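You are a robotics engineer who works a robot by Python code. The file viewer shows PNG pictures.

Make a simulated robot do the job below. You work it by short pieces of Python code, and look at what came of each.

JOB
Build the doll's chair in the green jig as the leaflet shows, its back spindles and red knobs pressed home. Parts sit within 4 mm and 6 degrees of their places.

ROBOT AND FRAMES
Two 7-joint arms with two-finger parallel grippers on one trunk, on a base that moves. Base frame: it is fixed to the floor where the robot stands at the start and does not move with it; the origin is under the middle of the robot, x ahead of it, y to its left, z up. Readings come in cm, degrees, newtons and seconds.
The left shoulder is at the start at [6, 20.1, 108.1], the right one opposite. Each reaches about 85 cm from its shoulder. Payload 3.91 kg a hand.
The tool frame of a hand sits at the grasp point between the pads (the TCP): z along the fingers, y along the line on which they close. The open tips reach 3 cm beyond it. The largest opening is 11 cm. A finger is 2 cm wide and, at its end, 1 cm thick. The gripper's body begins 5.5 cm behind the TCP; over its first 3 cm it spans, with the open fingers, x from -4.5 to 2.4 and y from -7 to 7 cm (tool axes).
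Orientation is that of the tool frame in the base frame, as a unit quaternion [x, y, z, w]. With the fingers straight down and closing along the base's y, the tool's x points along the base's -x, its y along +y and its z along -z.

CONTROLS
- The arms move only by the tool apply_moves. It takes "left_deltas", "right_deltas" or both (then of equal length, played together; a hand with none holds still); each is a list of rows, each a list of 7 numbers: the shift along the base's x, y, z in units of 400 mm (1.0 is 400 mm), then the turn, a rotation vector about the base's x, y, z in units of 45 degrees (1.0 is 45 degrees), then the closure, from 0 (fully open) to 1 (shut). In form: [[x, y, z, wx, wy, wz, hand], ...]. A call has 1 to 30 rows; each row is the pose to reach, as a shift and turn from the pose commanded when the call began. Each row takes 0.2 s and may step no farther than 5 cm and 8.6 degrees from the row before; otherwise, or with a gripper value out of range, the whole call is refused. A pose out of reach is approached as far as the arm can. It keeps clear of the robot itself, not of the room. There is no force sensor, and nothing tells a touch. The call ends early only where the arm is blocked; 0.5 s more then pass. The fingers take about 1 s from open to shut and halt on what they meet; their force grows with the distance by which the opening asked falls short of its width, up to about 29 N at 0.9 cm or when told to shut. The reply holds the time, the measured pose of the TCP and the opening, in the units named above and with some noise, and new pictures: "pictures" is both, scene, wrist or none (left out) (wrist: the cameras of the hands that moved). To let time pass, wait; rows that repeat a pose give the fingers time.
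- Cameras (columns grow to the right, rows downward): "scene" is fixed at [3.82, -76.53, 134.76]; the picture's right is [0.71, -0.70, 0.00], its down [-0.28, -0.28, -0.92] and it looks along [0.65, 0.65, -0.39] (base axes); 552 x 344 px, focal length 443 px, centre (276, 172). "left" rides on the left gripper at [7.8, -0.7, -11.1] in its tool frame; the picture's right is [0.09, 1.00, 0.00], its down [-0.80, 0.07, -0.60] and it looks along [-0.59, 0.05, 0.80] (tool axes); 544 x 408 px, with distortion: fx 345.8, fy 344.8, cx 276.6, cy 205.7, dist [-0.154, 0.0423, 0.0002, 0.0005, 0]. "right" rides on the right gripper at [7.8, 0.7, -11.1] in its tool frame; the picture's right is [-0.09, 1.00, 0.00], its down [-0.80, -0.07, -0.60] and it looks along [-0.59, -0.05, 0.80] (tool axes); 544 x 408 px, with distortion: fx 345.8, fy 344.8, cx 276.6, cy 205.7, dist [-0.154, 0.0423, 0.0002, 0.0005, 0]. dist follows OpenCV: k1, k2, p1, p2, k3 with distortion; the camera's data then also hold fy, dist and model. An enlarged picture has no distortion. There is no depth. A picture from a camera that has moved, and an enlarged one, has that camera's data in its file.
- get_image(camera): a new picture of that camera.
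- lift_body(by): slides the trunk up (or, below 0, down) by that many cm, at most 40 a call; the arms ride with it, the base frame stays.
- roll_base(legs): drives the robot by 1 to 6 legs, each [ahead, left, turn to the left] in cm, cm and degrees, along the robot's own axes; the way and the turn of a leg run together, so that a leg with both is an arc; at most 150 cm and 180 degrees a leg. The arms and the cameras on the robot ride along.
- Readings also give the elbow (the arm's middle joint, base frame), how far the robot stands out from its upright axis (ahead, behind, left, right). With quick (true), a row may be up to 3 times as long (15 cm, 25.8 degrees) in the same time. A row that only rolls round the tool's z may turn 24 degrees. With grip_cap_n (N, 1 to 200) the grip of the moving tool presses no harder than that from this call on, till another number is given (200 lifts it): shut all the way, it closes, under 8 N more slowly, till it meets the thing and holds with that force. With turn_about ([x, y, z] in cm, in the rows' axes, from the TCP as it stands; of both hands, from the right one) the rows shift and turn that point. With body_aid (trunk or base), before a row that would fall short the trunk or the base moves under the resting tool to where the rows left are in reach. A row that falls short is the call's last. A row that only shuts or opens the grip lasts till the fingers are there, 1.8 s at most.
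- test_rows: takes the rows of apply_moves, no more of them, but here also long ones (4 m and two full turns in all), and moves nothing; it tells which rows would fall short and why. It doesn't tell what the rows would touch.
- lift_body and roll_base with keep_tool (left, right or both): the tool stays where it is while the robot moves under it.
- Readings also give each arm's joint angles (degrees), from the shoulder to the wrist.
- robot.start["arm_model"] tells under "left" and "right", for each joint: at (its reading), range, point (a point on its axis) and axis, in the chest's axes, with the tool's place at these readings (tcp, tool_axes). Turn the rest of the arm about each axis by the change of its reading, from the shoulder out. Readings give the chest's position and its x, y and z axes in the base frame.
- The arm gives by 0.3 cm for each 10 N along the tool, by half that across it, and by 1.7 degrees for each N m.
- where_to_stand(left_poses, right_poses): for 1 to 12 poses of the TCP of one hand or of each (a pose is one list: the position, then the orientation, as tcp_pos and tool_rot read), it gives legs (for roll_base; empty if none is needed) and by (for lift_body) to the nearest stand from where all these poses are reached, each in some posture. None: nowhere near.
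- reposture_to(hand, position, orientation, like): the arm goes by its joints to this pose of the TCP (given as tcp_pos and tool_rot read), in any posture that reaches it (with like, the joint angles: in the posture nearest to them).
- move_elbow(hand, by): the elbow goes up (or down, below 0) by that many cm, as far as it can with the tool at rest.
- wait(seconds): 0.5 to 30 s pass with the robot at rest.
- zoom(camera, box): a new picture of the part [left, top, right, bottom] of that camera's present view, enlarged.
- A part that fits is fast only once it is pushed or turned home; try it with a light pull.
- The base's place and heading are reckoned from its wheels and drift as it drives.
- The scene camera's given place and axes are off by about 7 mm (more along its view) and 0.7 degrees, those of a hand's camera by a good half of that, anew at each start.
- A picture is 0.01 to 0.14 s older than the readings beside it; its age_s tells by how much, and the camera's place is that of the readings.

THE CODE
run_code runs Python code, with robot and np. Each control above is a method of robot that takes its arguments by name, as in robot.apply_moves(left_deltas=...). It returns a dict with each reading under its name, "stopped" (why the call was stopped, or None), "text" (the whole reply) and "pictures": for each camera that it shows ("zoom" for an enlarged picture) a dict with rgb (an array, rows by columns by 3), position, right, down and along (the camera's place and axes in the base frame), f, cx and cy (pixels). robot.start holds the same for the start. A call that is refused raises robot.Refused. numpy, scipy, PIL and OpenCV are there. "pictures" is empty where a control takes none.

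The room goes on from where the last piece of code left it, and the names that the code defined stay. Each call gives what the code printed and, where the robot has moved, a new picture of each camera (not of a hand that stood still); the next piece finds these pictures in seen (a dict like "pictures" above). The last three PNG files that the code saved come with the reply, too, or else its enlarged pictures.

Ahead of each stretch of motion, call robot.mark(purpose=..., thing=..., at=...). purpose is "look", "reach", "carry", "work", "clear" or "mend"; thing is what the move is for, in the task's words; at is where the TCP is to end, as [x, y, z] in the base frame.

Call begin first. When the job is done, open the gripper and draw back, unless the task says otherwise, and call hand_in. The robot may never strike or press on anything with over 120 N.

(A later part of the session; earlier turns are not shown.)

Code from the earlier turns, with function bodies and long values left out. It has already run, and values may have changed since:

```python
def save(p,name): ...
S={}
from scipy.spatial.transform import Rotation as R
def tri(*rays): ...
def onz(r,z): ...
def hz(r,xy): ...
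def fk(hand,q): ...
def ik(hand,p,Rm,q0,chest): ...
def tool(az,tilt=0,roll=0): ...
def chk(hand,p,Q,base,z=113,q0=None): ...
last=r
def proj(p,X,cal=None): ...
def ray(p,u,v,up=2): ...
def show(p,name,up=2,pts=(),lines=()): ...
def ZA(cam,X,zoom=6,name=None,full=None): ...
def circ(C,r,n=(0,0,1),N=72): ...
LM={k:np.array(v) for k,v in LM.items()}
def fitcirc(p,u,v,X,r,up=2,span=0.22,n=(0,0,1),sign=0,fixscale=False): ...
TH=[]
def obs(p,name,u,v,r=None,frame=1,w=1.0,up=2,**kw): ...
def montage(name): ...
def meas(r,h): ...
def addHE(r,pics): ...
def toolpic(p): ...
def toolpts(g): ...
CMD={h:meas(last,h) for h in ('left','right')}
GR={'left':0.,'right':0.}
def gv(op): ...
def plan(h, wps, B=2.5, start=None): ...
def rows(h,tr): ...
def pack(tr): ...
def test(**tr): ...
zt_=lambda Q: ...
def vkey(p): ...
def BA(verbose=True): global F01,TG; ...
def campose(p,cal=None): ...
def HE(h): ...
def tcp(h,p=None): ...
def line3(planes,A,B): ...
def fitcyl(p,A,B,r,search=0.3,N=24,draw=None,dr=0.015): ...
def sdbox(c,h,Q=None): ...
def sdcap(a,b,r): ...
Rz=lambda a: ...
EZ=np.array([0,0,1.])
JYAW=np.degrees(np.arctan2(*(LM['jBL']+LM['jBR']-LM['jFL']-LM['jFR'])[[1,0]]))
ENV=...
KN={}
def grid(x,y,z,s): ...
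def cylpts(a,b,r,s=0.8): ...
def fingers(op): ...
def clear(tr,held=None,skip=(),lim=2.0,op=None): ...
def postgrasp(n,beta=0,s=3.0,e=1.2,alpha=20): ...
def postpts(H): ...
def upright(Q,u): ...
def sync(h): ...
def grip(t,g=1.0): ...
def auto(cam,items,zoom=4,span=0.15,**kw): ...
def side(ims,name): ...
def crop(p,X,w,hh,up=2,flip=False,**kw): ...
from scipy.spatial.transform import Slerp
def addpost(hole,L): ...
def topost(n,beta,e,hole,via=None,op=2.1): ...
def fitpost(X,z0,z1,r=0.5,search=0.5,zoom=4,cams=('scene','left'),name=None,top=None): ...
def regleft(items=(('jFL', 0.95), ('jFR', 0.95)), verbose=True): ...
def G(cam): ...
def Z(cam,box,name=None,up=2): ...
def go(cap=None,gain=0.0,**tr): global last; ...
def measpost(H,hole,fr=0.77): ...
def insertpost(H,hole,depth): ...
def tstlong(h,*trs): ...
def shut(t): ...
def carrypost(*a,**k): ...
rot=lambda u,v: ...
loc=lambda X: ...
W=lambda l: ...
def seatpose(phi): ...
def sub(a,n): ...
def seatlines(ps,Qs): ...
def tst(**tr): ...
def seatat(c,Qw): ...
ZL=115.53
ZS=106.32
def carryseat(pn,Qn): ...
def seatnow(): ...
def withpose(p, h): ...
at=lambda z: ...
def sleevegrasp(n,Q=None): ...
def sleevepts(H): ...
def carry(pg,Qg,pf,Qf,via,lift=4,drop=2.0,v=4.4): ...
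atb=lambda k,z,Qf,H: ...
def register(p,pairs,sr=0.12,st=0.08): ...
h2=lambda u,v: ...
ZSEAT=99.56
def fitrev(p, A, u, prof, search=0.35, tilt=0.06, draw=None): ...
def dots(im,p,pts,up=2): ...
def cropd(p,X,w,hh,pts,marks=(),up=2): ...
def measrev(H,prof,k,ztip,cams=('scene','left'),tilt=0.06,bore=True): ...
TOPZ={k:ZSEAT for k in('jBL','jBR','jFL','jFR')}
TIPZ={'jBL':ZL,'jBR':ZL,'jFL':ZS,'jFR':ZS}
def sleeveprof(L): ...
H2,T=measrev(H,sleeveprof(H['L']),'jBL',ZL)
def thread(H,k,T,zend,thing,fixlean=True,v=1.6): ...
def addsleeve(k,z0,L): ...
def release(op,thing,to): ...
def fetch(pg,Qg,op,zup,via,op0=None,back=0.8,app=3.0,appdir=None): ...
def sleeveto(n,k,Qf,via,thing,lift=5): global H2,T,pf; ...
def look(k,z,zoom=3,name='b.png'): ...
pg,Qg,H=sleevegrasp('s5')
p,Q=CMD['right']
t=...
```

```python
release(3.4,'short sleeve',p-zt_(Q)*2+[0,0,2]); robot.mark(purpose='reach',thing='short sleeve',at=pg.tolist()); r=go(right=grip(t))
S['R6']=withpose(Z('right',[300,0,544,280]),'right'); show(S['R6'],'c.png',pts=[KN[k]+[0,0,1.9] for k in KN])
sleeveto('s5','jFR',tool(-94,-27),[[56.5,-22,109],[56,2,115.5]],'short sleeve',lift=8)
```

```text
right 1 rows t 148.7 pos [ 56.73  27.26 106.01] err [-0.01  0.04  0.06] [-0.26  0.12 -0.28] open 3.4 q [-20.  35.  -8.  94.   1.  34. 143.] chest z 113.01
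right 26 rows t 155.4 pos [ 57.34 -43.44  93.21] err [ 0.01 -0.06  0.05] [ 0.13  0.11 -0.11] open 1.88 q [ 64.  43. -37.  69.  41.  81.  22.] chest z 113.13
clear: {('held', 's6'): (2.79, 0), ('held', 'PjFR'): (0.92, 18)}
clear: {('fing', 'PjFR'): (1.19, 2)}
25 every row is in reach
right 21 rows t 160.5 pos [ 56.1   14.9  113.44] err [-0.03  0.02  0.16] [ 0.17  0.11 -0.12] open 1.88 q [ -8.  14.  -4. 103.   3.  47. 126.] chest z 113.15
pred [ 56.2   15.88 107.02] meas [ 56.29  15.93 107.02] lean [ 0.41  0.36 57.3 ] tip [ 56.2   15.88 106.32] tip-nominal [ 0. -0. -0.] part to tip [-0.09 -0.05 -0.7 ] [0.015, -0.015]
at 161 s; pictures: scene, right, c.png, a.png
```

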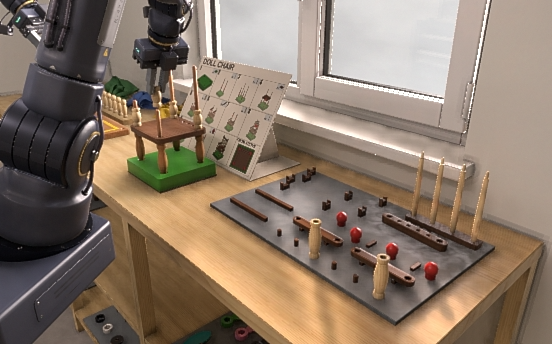

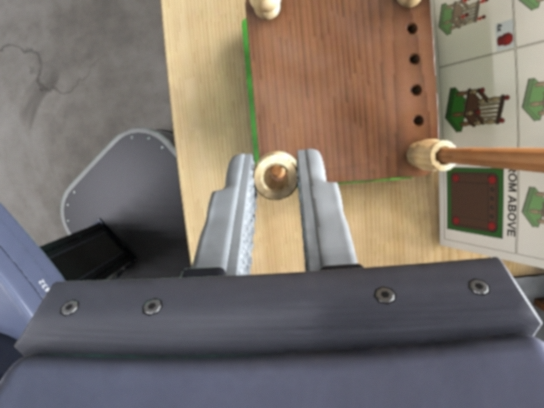

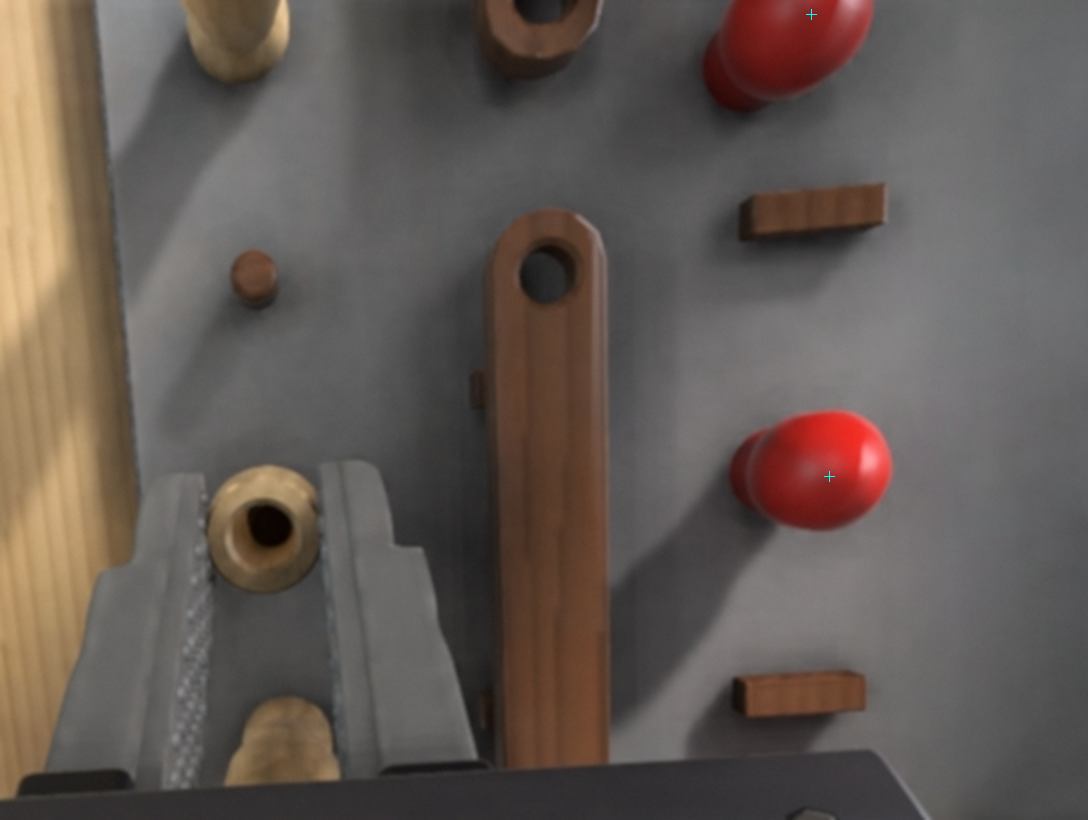

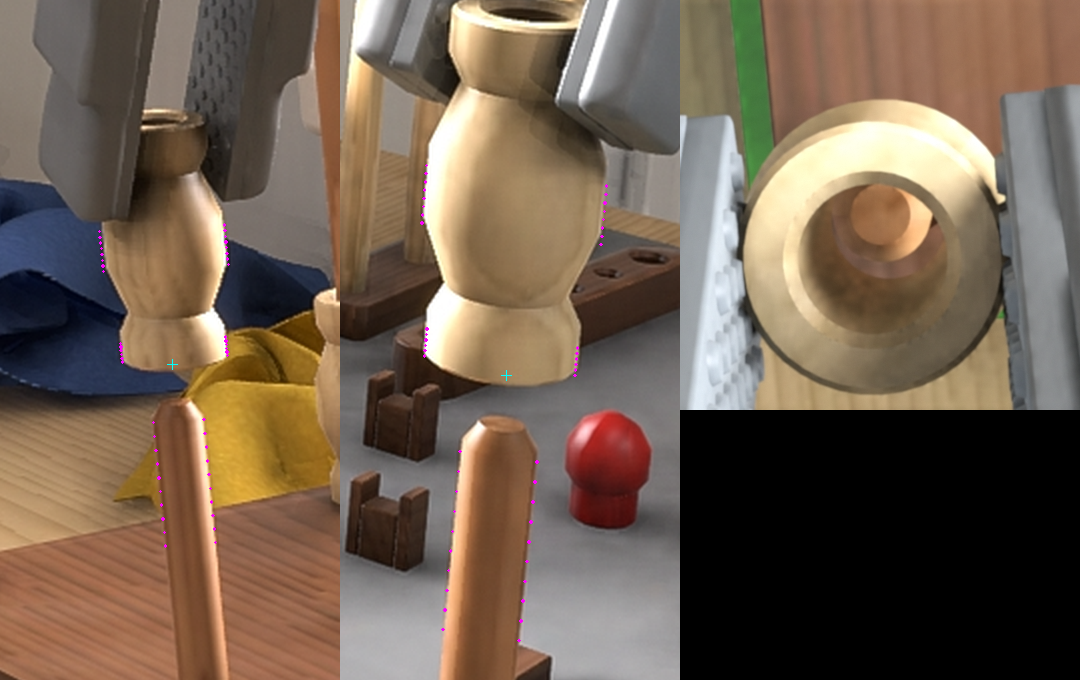

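```python
r=thread(H2,'jFR',T,ZSEAT+0.12,'short sleeve',fixlean=False); addsleeve('jFR',ZSEAT,4.7); look('jFR',102,4)
def holeray(P,u,v,X,r=0.65,span=0.15):
    c,rr,E=fitcirc(P,u,v,X,r,2,span,fixscale=True); ry=ray(P,*c,1); TH.append(crop(P,onz(ry,X[2]),150,150,lines=[circ(onz(ry,X[2]),r)])); return ry
za=LM['a1L'][2]; AR={}
for n,uv in (('a1L',(245,122)),('a1R',(499,261)),('a2L',(631,332)),('a2R',(963,512))):
    X=onz(ray(S['sl2'],*uv),za); AR[n]=holeray(S['sl2'],*uv,X); print(n,onz(AR[n],za))
print(tri(AR['a1L'],holeray(S['R5'],541,151,LM['a1L'])),tri(AR['a2L'],holeray(S['R6'],549,270,onz(AR['a2L'],za))))
montage('a.png')
X=onz(ray(S['sl2'],1009,533),za); print('thickness',hz(ray(S['sl2'],1008,560),X[:2])); X=onz(ray(S['sl2'],985,541),za); print(hz(ray(S['sl2'],984,571),X[:2]))
print('width',[onz(ray(S['R6'],u,500),za) for u in (497,606)])
```

```text
right 10 rows t 162.9 pos [ 56.01  14.8  105.94] err [-0.04 -0.04 -0.01] [ 0.11  0.12 -0.1 ] open 1.88 q [ -4.  20.  -4. 109.   6.  35. 119.] chest z 113.15
a1L [ 64.74 -22.44  88.54]
a1R [ 63.88 -33.42  88.54]
a2L [ 63.46 -38.4   88.54]
a2R [ 62.54 -49.36  88.54]
(array([ 64.65, -22.42,  88.57]), [0.08, 0.08]) (array([ 63.47, -38.37,  88.52]), [0.02, 0.02])
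thickness [ 62.54 -50.72  87.72]
[ 61.81 -50.46  87.63]
width [array([ 61.95, -42.53,  88.54]), array([ 64.08, -42.84,  88.54])]
at 163 s; pictures: scene, right, b.png, a.png
```

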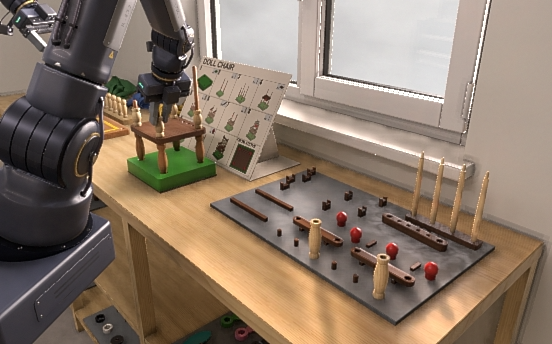

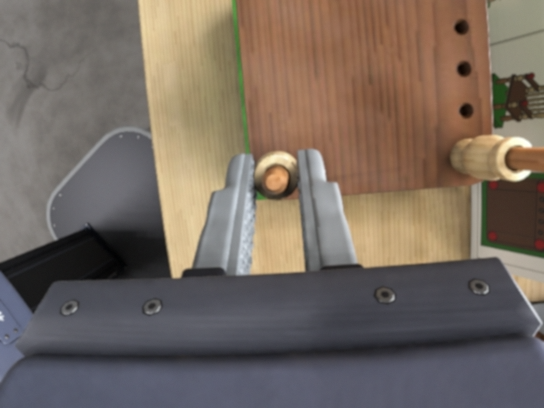

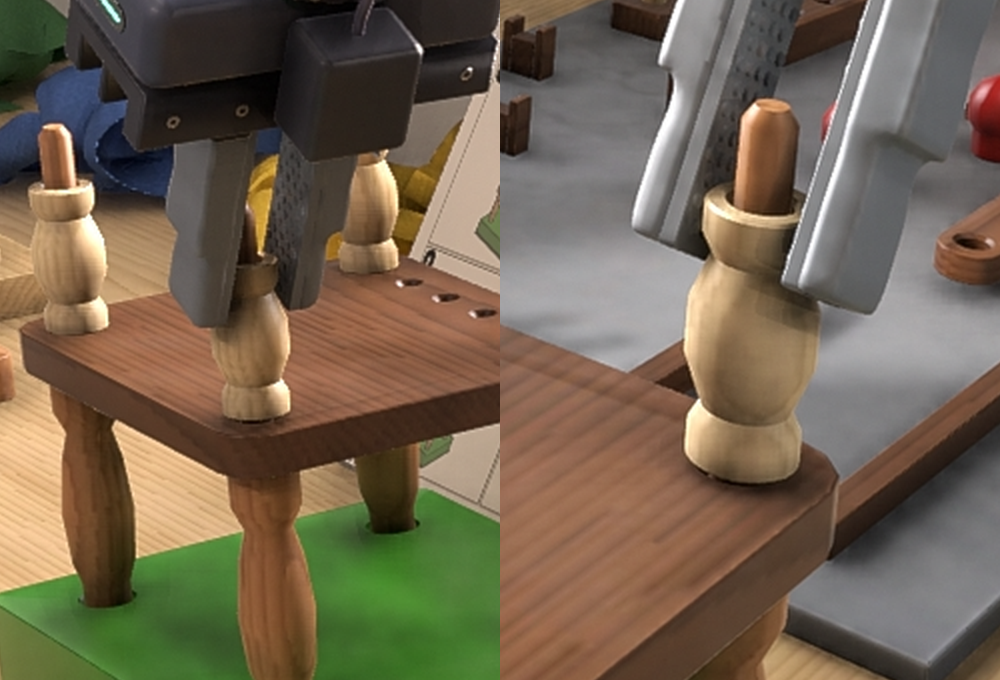

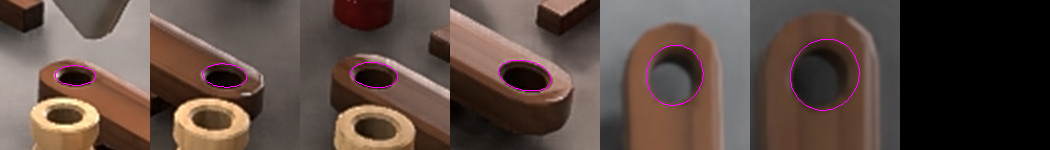

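```python
za=88.54; TA=1.03
AH={n:onz(AR[n],za) for n in AR}; AH['a1L']+=[-.04,0,0]; AH['a1R']+=[-.03,0,0]
def bargrasp(A,B,tilt,depth):
    # A: hole on the camera's side; returns the pose and the bar's frame (top centre, x towards B) in the tool
    c=(A+B)/2; az=np.degrees(np.arctan2(*(B-A)[[1,0]])); Q=tool(az,tilt); p=c-depth*EZ-3*zt_(Q)
    return p,Q,(Q.inv().apply(c-p),Q.inv()*Rz(az))
def barat(Hb,c,az):
    Q=Rz(az)*Hb[1].inv(); return np.array(c,float)-Q.apply(Hb[0]),Q
def barpts(Hb,L,w,th): return Hb[0]+Hb[1].apply(grid((-L/2,L/2),(-w/2,w/2),(-th,0),.5))
def barbox(A,B,L,w,th): return sdbox((A+B)/2-th/2*EZ,[L/2,w/2,th/2],Rz(np.degrees(np.arctan2(*(B-A)[[1,0]]))))
ENV['a2']=barbox(AH['a2L'],AH['a2R'],13.3,2.1,1.7)
RH=[onz(ray(S['sp'],327,349),88.45),onz(ray(S['sp'],572,471),88.45)]; print(RH,np.linalg.norm(RH[0]-RH[1])); ENV['rail']=barbox(*RH,14.8,2.2,1.6)
pg,Qg,Hb=bargrasp(AH['a1L'],AH['a1R'],12,1.15); print(pg)
p,Q=CMD['right']; GR['right']=gv(3.4); sl=Slerp([0,1],R.concatenate([Q,Qg]))
t=plan('right',[(p-zt_(Q)*2+[0,0,2],Q,gv(3.4),2),([57,6,112],sl(.15),gv(3.4)),([63,-20,103],sl(.85),gv(3.6)),(pg-zt_(Qg)*6,Qg,gv(3.6)),(pg-zt_(Qg)*2.5,Qg,gv(3.6),2.5),(pg,Qg,gv(3.6),1.2)]); clear(t,lim=2.5); print(tst(right=grip(t)))
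def armplan(sd,via):
    c=(LM['jF'+sd]+LM['jB'+sd])/2; pf,Qf=barat(Hb,[c[0],c[1],ZL+0.7+TA],JYAW); tC=carry(pg,Qg,pf,Qf,via,lift=9,drop=1.5)
    low=[(barat(Hb,[c[0],c[1],z+TA],JYAW)[0],Qf,1) for z in (113,110,107,104.3)]
    clear(tC[2:],barpts(Hb,13.3,2.1,TA),lim=3,op=2.1); clear(low,lim=3,op=3.6); return tC,low,pf
tC,low,pf=armplan('L',[[61,-10,112],[58,10,121.5]]); print(len(tC),tstlong('right',t,tC,low))
```

```text
[array([ 79.52, -35.33,  88.45]), array([ 77.63, -47.54,  88.45])] 12.357108069563706
[ 64.32 -27.31  90.32]
clear: {('fing', 'PjFR'): (1.11, 1), ('fing', 'SjFR99'): (0.44, 0), ('fing', 'tray'): (0.33, 18), ('fing', 'table'): (1.03, 18)}
(20, 'every row is in reach')
clear: {('held', 'k2'): (2.81, 0), ('held', 'PjBR'): (2.76, 14), ('held', 'PjBL'): (0.7, 19)}
clear: {('body', 'PjBL'): (2.35, 3)}
22 (30, 'every row is in reach')
at 163 s; pictures: scene
```

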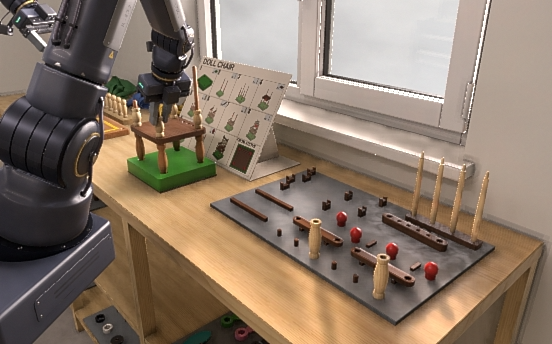

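```python
release(3.4,'short sleeve',p-zt_(Q)*2+[0,0,2]); robot.mark(purpose='reach',thing='arm rest',at=pg.tolist()); r=go(right=grip(t))
def barholes(Hb,half=5.5):
    p,Q=CMD['right']; c=p+Q.apply(Hb[0]); Qb=Q*Hb[1]; return [c+Qb.apply([s*half,0,0]) for s in(-1,1)]
P=withpose(Z('right',[130,0,420,300]),'right'); show(P,'a.png',lines=[circ(X,.65) for X in barholes(Hb)])
P=ZA('scene',pg-[0,0,1],5); show(P,'b.png',lines=[circ(X,.65) for X in barholes(Hb)]);
```

```text
right 1 rows t 163.7 pos [ 56.04  14.79 105.97] err [-0.01 -0.04  0.02] [ 0.05  0.17 -0.01] open 3.37 q [ -4.  20.  -4. 109.   6.  35. 120.] chest z 113.15
right 20 rows t 169.1 pos [ 64.4  -27.36  90.25] err [ 0.08 -0.05 -0.07] [ 0.18  0.21 -0.14] open 2.12 q [ 29.  35. -27.  96. -16.  35.  92.] chest z 113.06
at 169 s; pictures: scene, right, a.png, b.png
```

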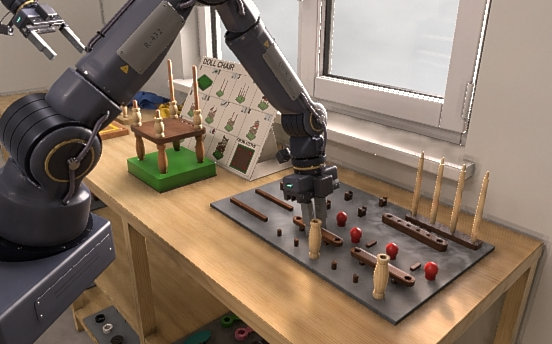

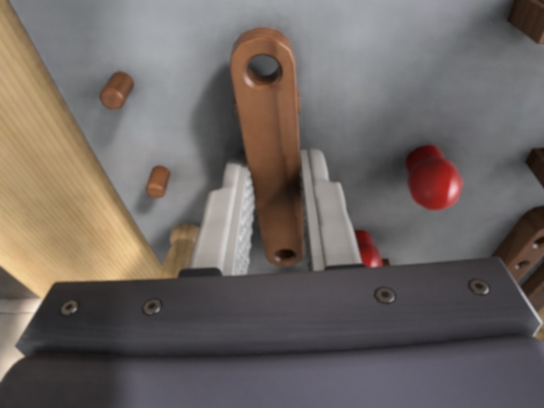

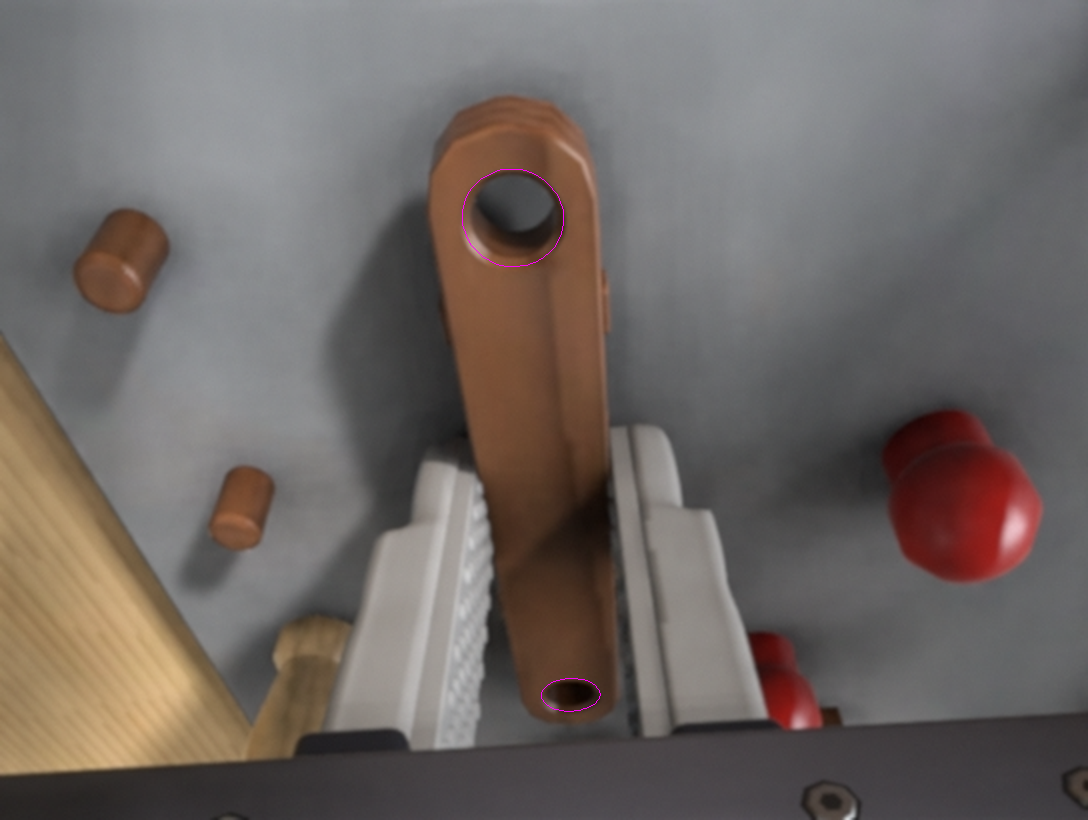

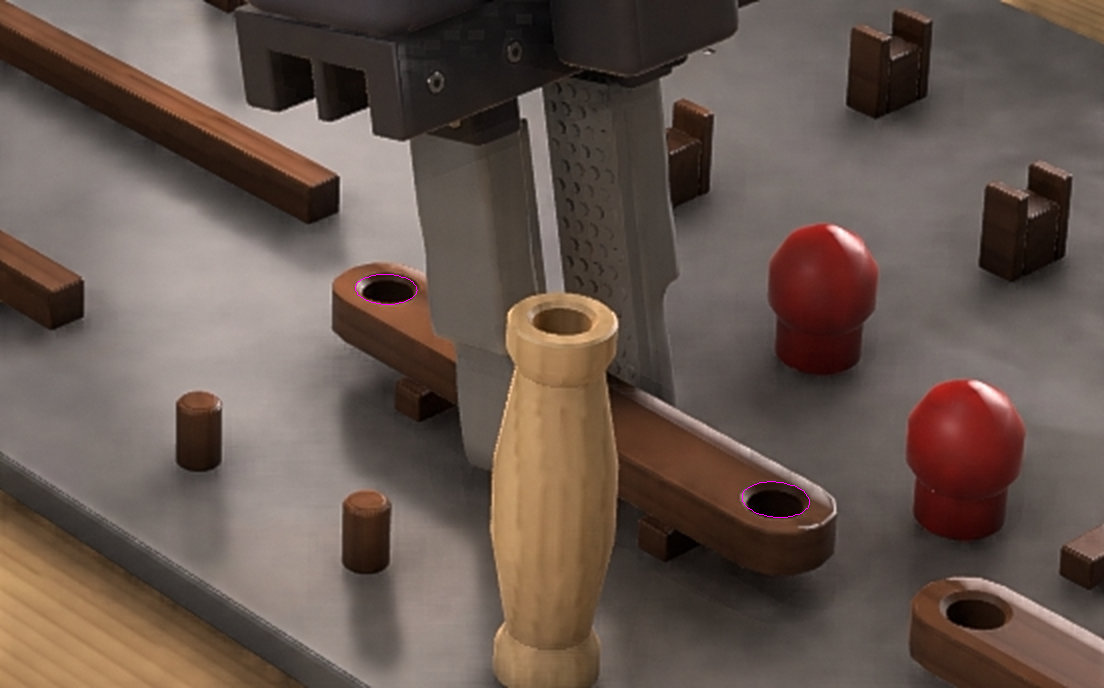

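```python
tC,low,pf=armplan('L',[[61,-10,112],[58,10,121.5]]); n,txt=tst(right=tC+low); print(txt)
def measbar(Hb,half=5.5,r=0.65,cams=('scene','left')):
    ims=[];out=[]
    for X in barholes(Hb,half):
        rs=[]
        for cam in cams:
            P=ZA(cam,X,6); u,v=proj(P,X)[0]; c,rr,E=fitcirc(P,u,v,X,r,1,0.3,fixscale=True); ry=ray(P,*c,1); rs.append(ry); Y=ry[0]+ry[1]*((X-ry[0])@ry[1])
            ims.append(crop(P,X-[0,0,1],270,420,flip=cam=='left',lines=[circ(Y,r)],pts=[X]))
        Y,e=tri(*rs); out.append(Y); print('pred',X,'meas',Y,e)
    side(ims,'a.png'); return out
if txt.startswith('every'):
    robot.mark(purpose='carry',thing='arm rest',at=pf.tolist()); r=go(right=tC)
    hs=measbar(Hb); print(LM['jFL'],LM['jBL'])
    P=withpose(Z('right',[130,0,420,300]),'right'); show(P,'b.png',lines=[circ(X,.65) for X in barholes(Hb)]+[circ(np.r_[LM[k][:2],TIPZ[k]],.28) for k in TIPZ])
```

```text
clear: {('held', 'k2'): (2.81, 0), ('held', 'PjBR'): (2.76, 14), ('held', 'PjBL'): (0.7, 19)}
clear: {('body', 'PjBL'): (2.35, 3)}
every row is in reach
right 22 rows t 174.6 pos [ 61.69  27.96 119.01] err [-0.1  -0.02 -0.03] [ 0.03  0.03 -0.06] open 2.12 q [-22.  44.   4.  54. -32.  85.  63.] chest z 113.12
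pred [ 56.93  28.27 117.26] meas [ 57.04  28.41 117.24] [0.01, 0.01]
pred [ 67.91  27.62 117.26] meas [ 67.89  27.55 117.28] [0.01, 0.01]
[56.94 28.26 89.97] [67.9  27.63 89.97]
at 175 s; pictures: scene, right, a.png, b.png
```

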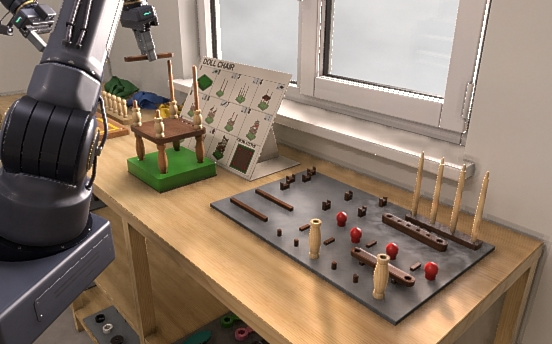

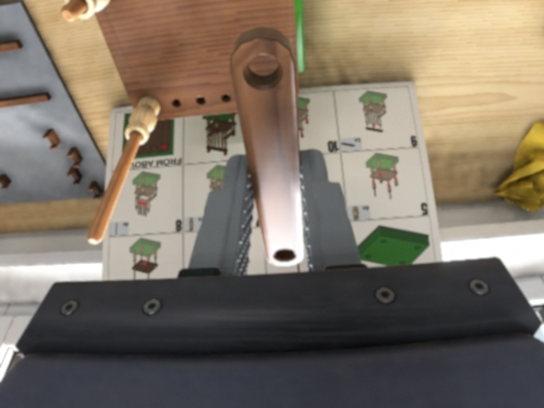

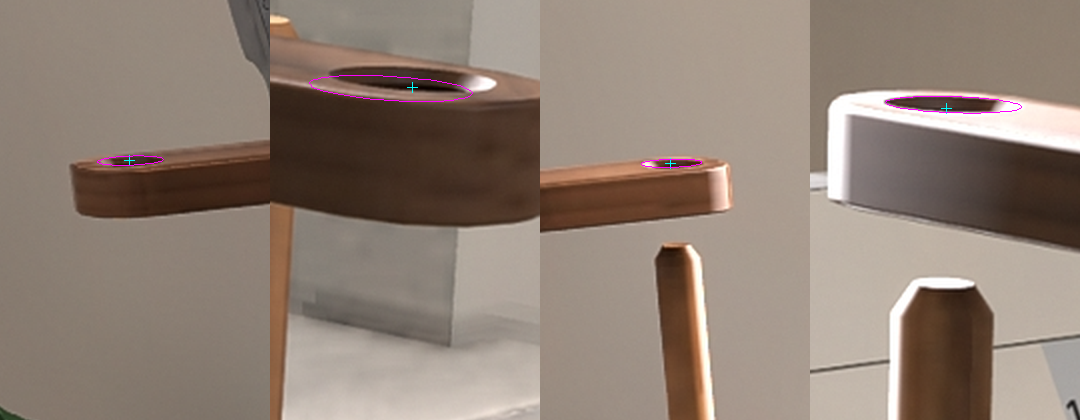

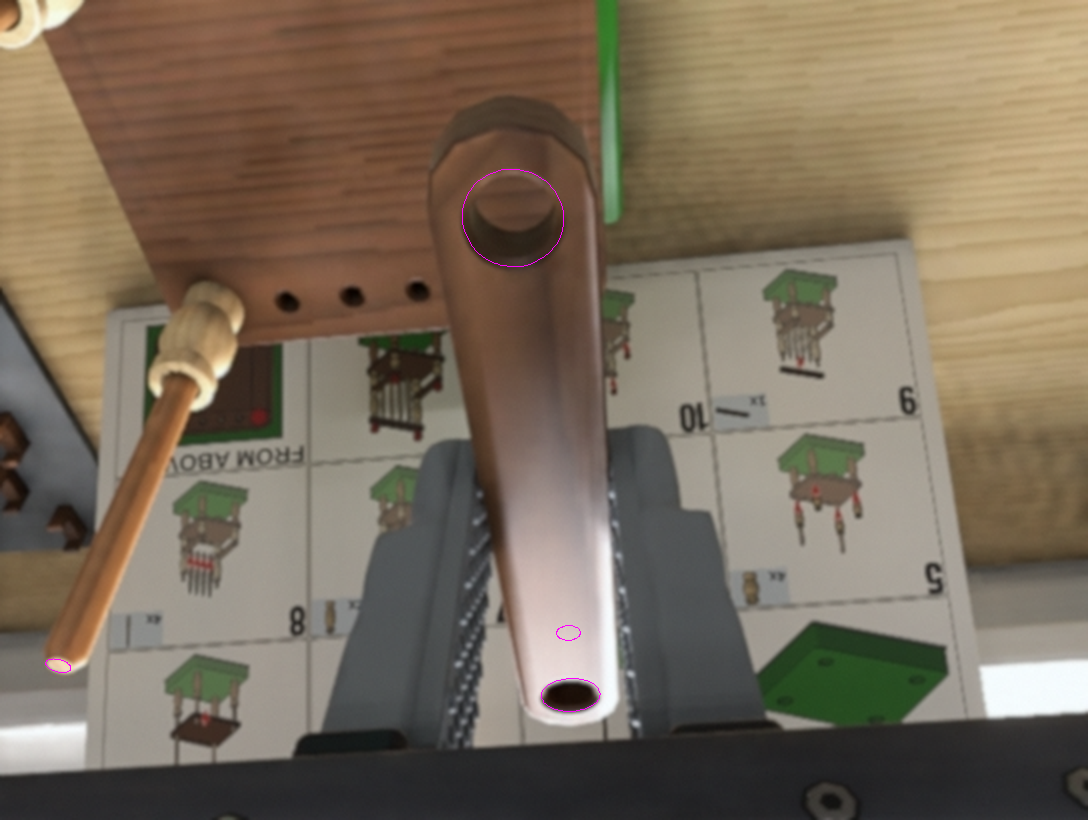

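```python
ZSL=ZSEAT+4.7
def lowerarm(dxy=(0,0),zb=ZL+0.7):
    p,Q=CMD['right']; at=lambda z:p+[dxy[0],dxy[1],z-zb]
    robot.mark(purpose='carry',thing='arm rest',at=at(ZSL).tolist())
    return go(right=shut(plan('right',[(at(ZL+0.25),Q,1,0.4),(at(ZL-1.0),Q,1,0.5),(at(ZS+0.7),Q,1,1.5),(at(ZS-0.8),Q,1,0.45),(at(ZSL+0.1),Q,1,0.5)],B=1.8)))
r=lowerarm((0,-0.01),ZL+0.74)
X=np.r_[(LM['jFL']+LM['jBL'])[:2]/2,105]; side([crop(ZA(c,X,3),X,550,600,flip=c=='left') for c in('scene','left')],'a.png')
```

```text
right 16 rows t 178.0 pos [ 61.76  28.03 107.11] err [-0.03  0.06 -0.02] [-0.09  0.09 -0.04] open 2.12 q [-18.  48.   4.  68. -34.  67.  70.] chest z 113.16
at 178 s; pictures: scene, right, a.png
```

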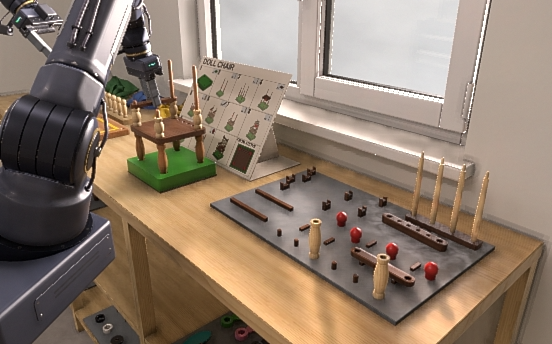

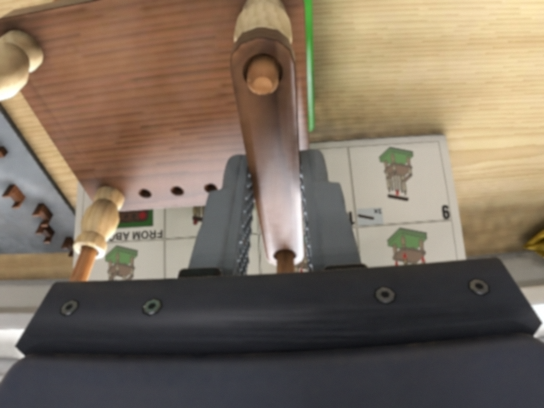

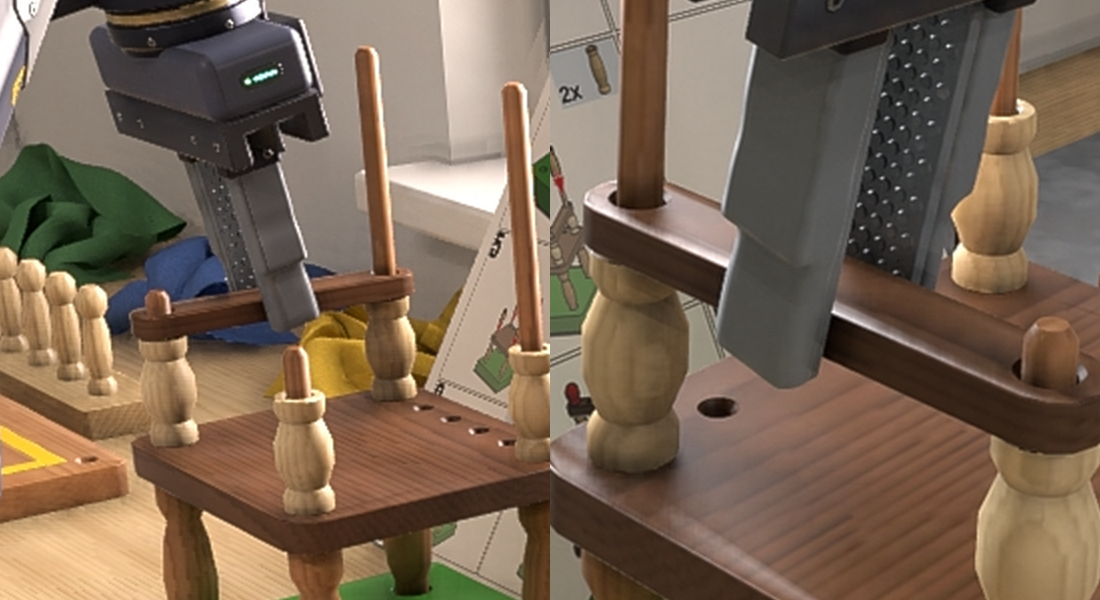

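```python
ZARM=ZSL+TA
def addarm(sd): ENV['A'+sd]=barbox(np.r_[LM['jF'+sd][:2],ZARM],np.r_[LM['jB'+sd][:2],ZARM],13.3,2.1,TA); TOPZ['jF'+sd]=TOPZ['jB'+sd]=ZARM
addarm('L'); ENV.pop('a2')
pg,Qg,Hb=bargrasp(AH['a2L'],AH['a2R'],12,1.15)
p,Q=CMD['right']; GR['right']=gv(3.6); sl=Slerp([0,1],R.concatenate([Q,Qg]))
t=plan('right',[(p-zt_(Q)*5.5,Q,gv(3.6),2.5),([57.5,10,113.5],sl(.1),gv(3.6)),([60,-30,105],sl(.85),gv(3.6)),(pg-zt_(Qg)*8,Qg,gv(3.6)),(pg-zt_(Qg)*2.5,Qg,gv(3.6),2.8),(pg,Qg,gv(3.6),1.2)]); clear(t,lim=2.8); n,txt=tst(right=grip(t)); print(n,txt)
```

```text
clear: {('body', 'PjBL'): (2.46, 0), ('fing', 'AL'): (0.74, 0), ('fing', 'k3'): (0.42, 25), ('fing', 'tray'): (0.33, 25), ('fing', 'table'): (1.03, 25)}
27 every row is in reach
at 178 s; pictures: scene
```

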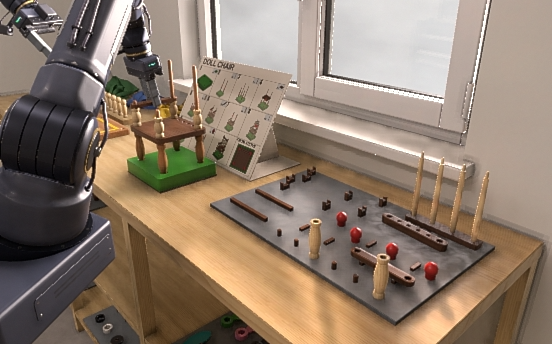

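```python
t=plan('right',[(p-zt_(Q)*5.5,Q,gv(3.4),2.5),([57.5,10,113.5],sl(.1),gv(3.2)),([60,-30,105],sl(.85),gv(3.2)),(pg-zt_(Qg)*8,Qg,gv(3.2)),(pg-zt_(Qg)*2.5,Qg,gv(3.2),2.8),(pg,Qg,gv(3.2),1.2)])
release(3.6,'arm rest',p-zt_(Q)*5.5); robot.mark(purpose='reach',thing='arm rest',at=pg.tolist()); r=go(right=grip(t))
P=withpose(Z('right',[130,0,420,300]),'right'); show(P,'b.png',lines=[circ(X,.65) for X in barholes(Hb)]); S['R7']=withpose(Z('right',[300,0,544,290]),'right')
tC,low,pf=armplan('R',[[62,-24,110],[60,0,121]]); n,txt=tst(right=tC+low); print(n,txt)
if txt.startswith('every') and last['right_opening']>1.9:
    robot.mark(purpose='carry',thing='arm rest',at=pf.tolist()); r=go(right=tC)
    hs=measbar(Hb); print(LM['jFR'],LM['jBR'])
```

```text
right 1 rows t 178.8 pos [ 61.7   27.92 107.17] err [-0.09 -0.05  0.04] [-0.1   0.16 -0.08] open 3.63 q [-18.  48.   4.  69. -34.  68.  70.] chest z 113.16
right 27 rows t 185.9 pos [ 63.   -43.18  90.32] err [-0.04  0.09 -0.01] [ 0.06  0.24 -0.02] open 2.1 q [ 50.  38. -27.  81.  -2.  39.  62.] chest z 112.95
clear: {('fing', 'k3'): (2.42, 0), ('held', 'PjBR'): (0.7, 19)}
clear: {('body', 'PjBR'): (2.35, 3)}
26 every row is in reach
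right 22 rows t 191.3 pos [ 61.11  15.58 119.08] err [ 0.04 -0.01  0.04] [ 0.17  0.27 -0.22] open 2.1 q [-12.  25.   6.  79. -32.  77.  60.] chest z 113.01
pred [ 56.2   15.88 117.26] meas [ 56.11  15.93 117.29] [0.03, 0.03]
pred [ 67.18  15.24 117.26] meas [ 67.22  14.93 117.3 ] [0.06, 0.06]
[56.2  15.88 89.96] [67.18 15.24 89.96]
at 191 s; pictures: scene, right, b.png, a.png
```

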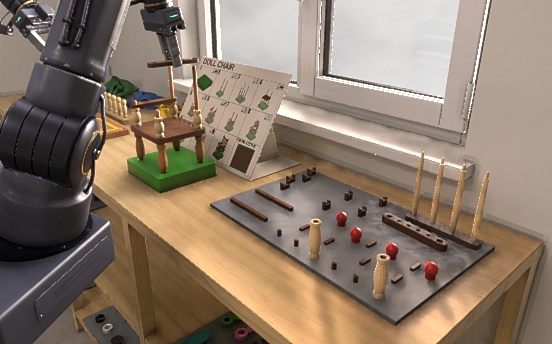

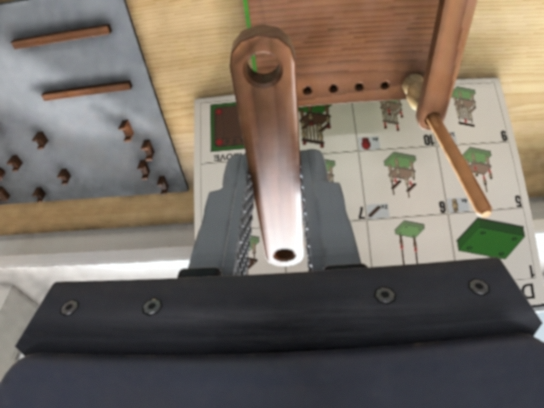

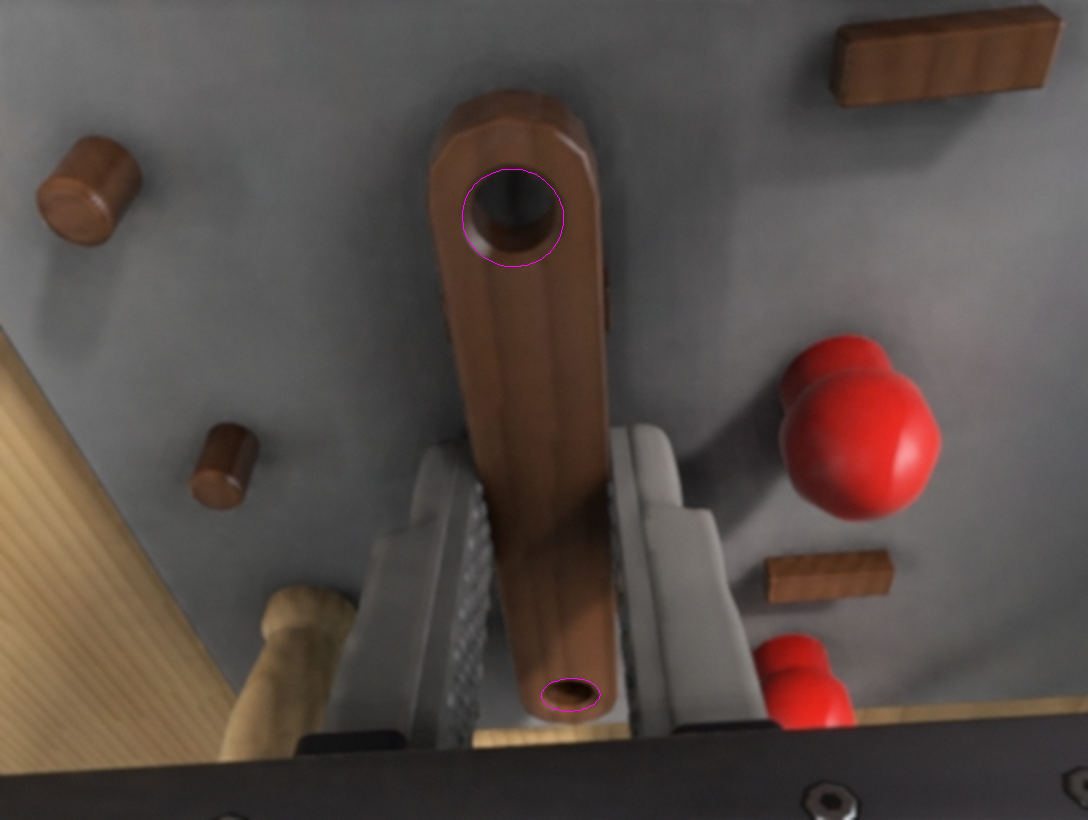

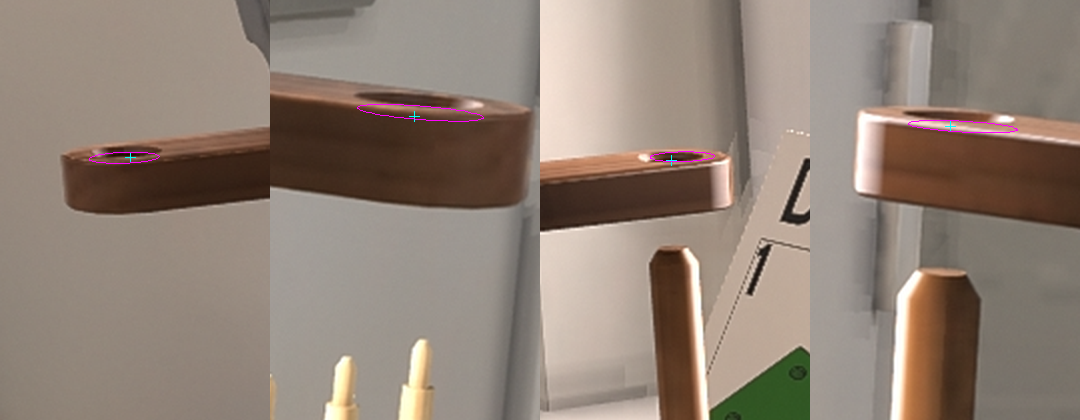

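```python
r=lowerarm((0.04,0.08),ZL+0.83); addarm('R')
X=np.r_[(LM['jFR']+LM['jBR'])[:2]/2,105]; side([crop(ZA(c,X,3.5),X,550,600,flip=c=='left') for c in('scene','left')],'a.png')
pg,Qg,H=sleevegrasp('s3'); p,Q=CMD['right']; GR['right']=gv(3.6); sl=Slerp([0,1],R.concatenate([Q,Qg]))
t=plan('right',[(p-zt_(Q)*5,Q,gv(3.6),2.5),([58,0,112],sl(.15),gv(3.6)),([58,-28,107],sl(.85),gv(3.4)),(pg-zt_(Qg)*6,Qg,gv(3.4)),(pg-zt_(Qg)*2.5,Qg,gv(3.4),2.5),(pg,Qg,gv(3.4),1.2)]); clear(t,lim=2.8,skip=('s3',)); print(tst(right=grip(t)),H['L'])
```

```text
right 17 rows t 195.3 pos [ 61.05  15.72 107.12] err [-0.06  0.05  0.08] [ 0.14  0.07 -0.22] open 2.1 q [-10.  31.   2.  92. -36.  58.  66.] chest z 113.02
clear: {('body', 'PjBR'): (2.43, 0), ('fing', 'AR'): (0.67, 0)}
(23, 'every row is in reach') 7.529218807339561
at 195 s; pictures: scene, right, a.png
```

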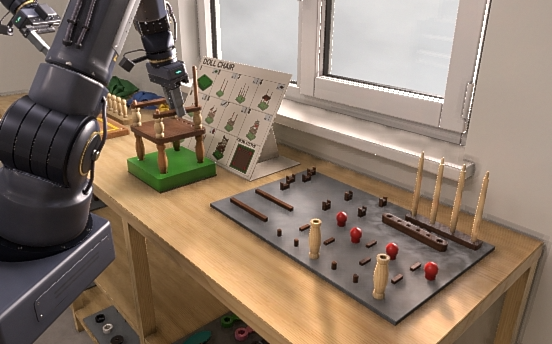

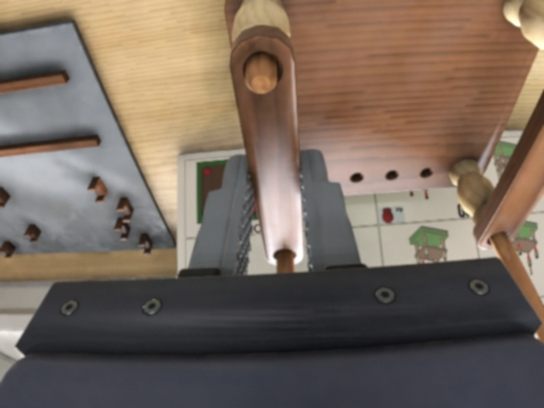

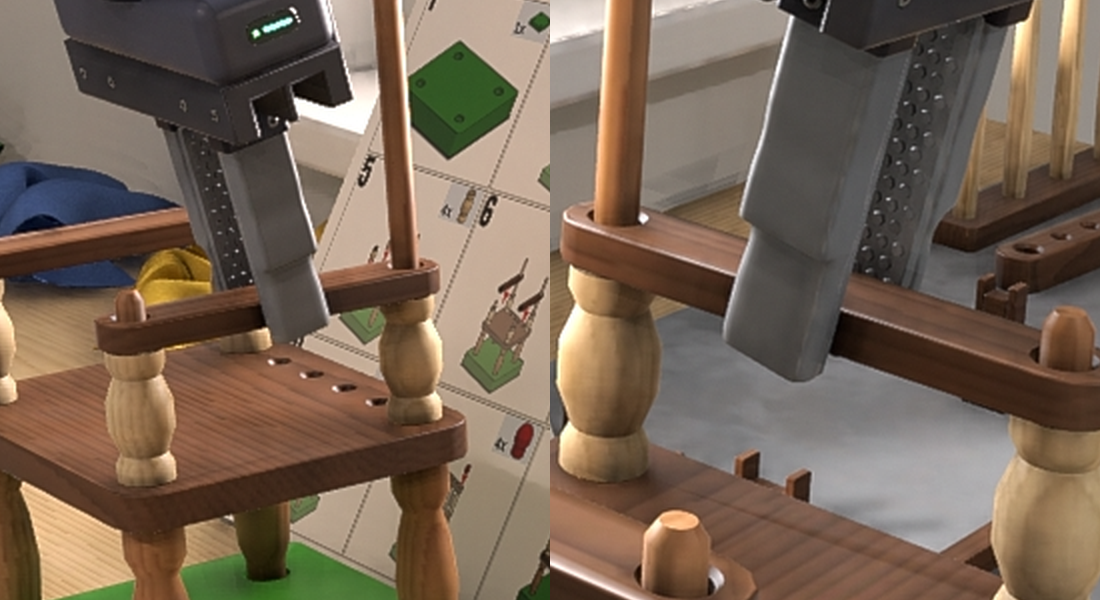

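```python
release(3.6,'arm rest',p-zt_(Q)*5); robot.mark(purpose='reach',thing='long sleeve',at=pg.tolist()); r=go(right=grip(t))
sleeveto('s3','jBL',tool(-100,-27),[[59,-13,117],[62,10,127]],'long sleeve',lift=5.5)
```

```text
right 1 rows t 196.1 pos [ 61.08  15.72 106.98] err [-0.03  0.04 -0.07] [ 0.09  0.07 -0.23] open 3.61 q [-10.  31.   2.  92. -36.  58.  66.] chest z 113.01
right 23 rows t 202.1 pos [ 58.08 -33.43  96.04] err [-0.01  0.02  0.06] [ 0.19  0.34 -0.  ] open 1.86 q [ 53.  31. -32.  88.  34.  69.  30.] chest z 112.96
clear: {('held', 'PjBL'): (0.92, 19)}
clear: {('fing', 'PjBL'): (1.19, 2)}
26 every row is in reach
right 22 rows t 207.4 pos [ 67.75  26.77 125.53] err [0.02 0.13 0.21] [-0.11  0.15  0.19] open 1.86 q [-12.  39.   1.  46.  -4.  77. 142.] chest z 113.19
pred [ 67.9   27.63 116.23] meas [ 68.07  27.56 116.23] lean [-0.34  1.07 57.29] tip [ 67.89  27.57 115.53] tip-nominal [-0.01 -0.06  0.  ] part to tip [-0.19  0.   -0.7 ] [-0.015, -0.015]
at 207 s; pictures: scene, right, a.png
```

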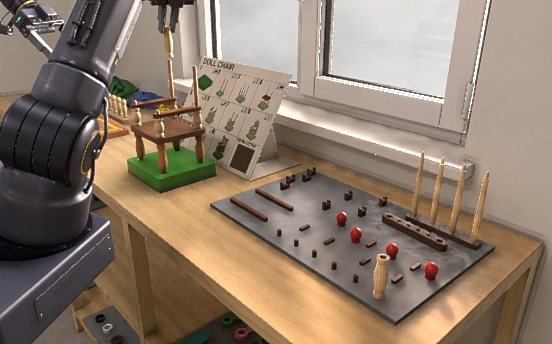

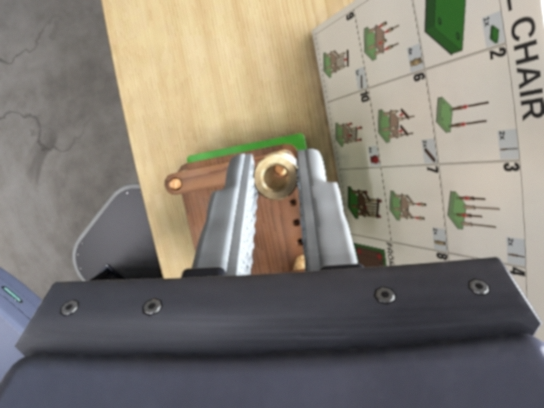

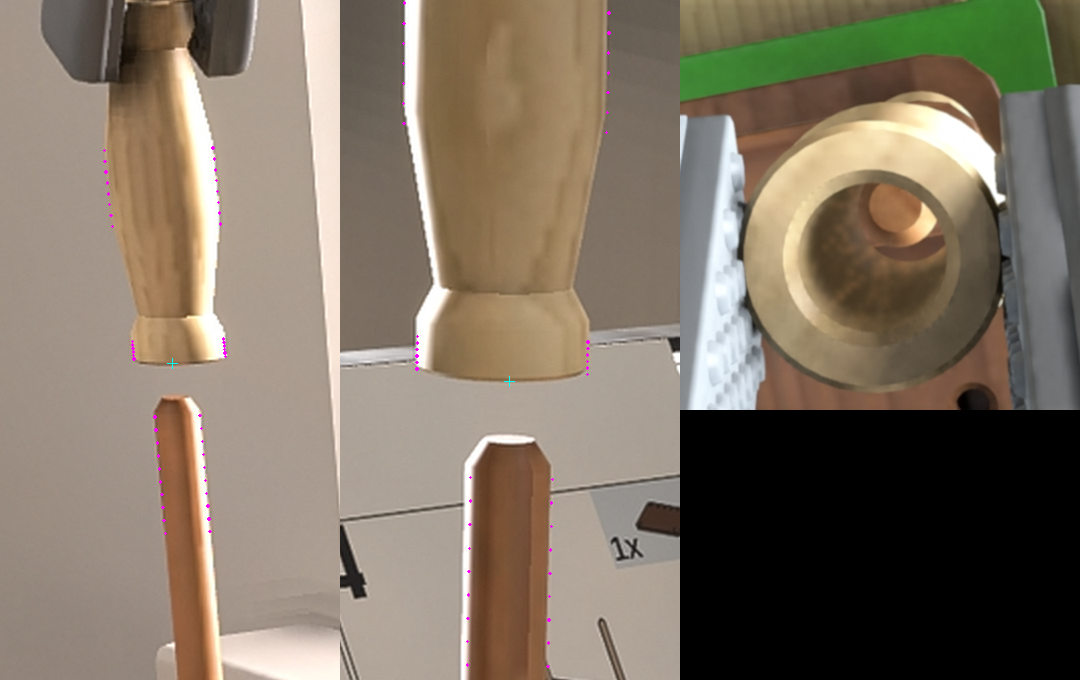

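```python
H2['u']=(H2['u']+H['u'])/np.linalg.norm(H2['u']+H['u']); T=T+[0.02,0.02,0]
r=thread(H2,'jBL',T,ZARM+0.12,'long sleeve',v=1.3); look('jBL',109,4); addsleeve('jBL',ZARM,7.53)
pg,Qg,H=sleevegrasp('s6'); p,Q=CMD['right']; GR['right']=gv(3.4)
t=plan('right',[(p-zt_(Q)*2+[0,0,2],Q,gv(3.4),2.5),([64,21,121.5],Q,gv(3.4)),([60,0,119],Qg,gv(3.4)),([57,-44,106],Qg,gv(3.4)),(pg-zt_(Qg)*5,Qg,gv(3.4)),(pg-zt_(Qg)*2.5,Qg,gv(3.4),2.5),(pg,Qg,gv(3.4),1.2)]); clear(t,lim=2.8,skip=('s6',)); print(tst(right=grip(t)))
```

```text
right 14 rows t 210.4 pos [ 67.53  26.55 114.48] err [-0.06 -0.04 -0.01] [-0.03 -0.01 -0.34] open 1.86 q [ -8.  39.   0.  66.  -2.  57. 139.] chest z 113.19
clear: {('fing', 'PjBL'): (0.96, 1), ('fing', 'SjBL105'): (0.38, 0), ('fing', 'PjBR'): (2.63, 5)}
(27, 'every row is in reach')
at 210 s; pictures: scene, right, b.png
```

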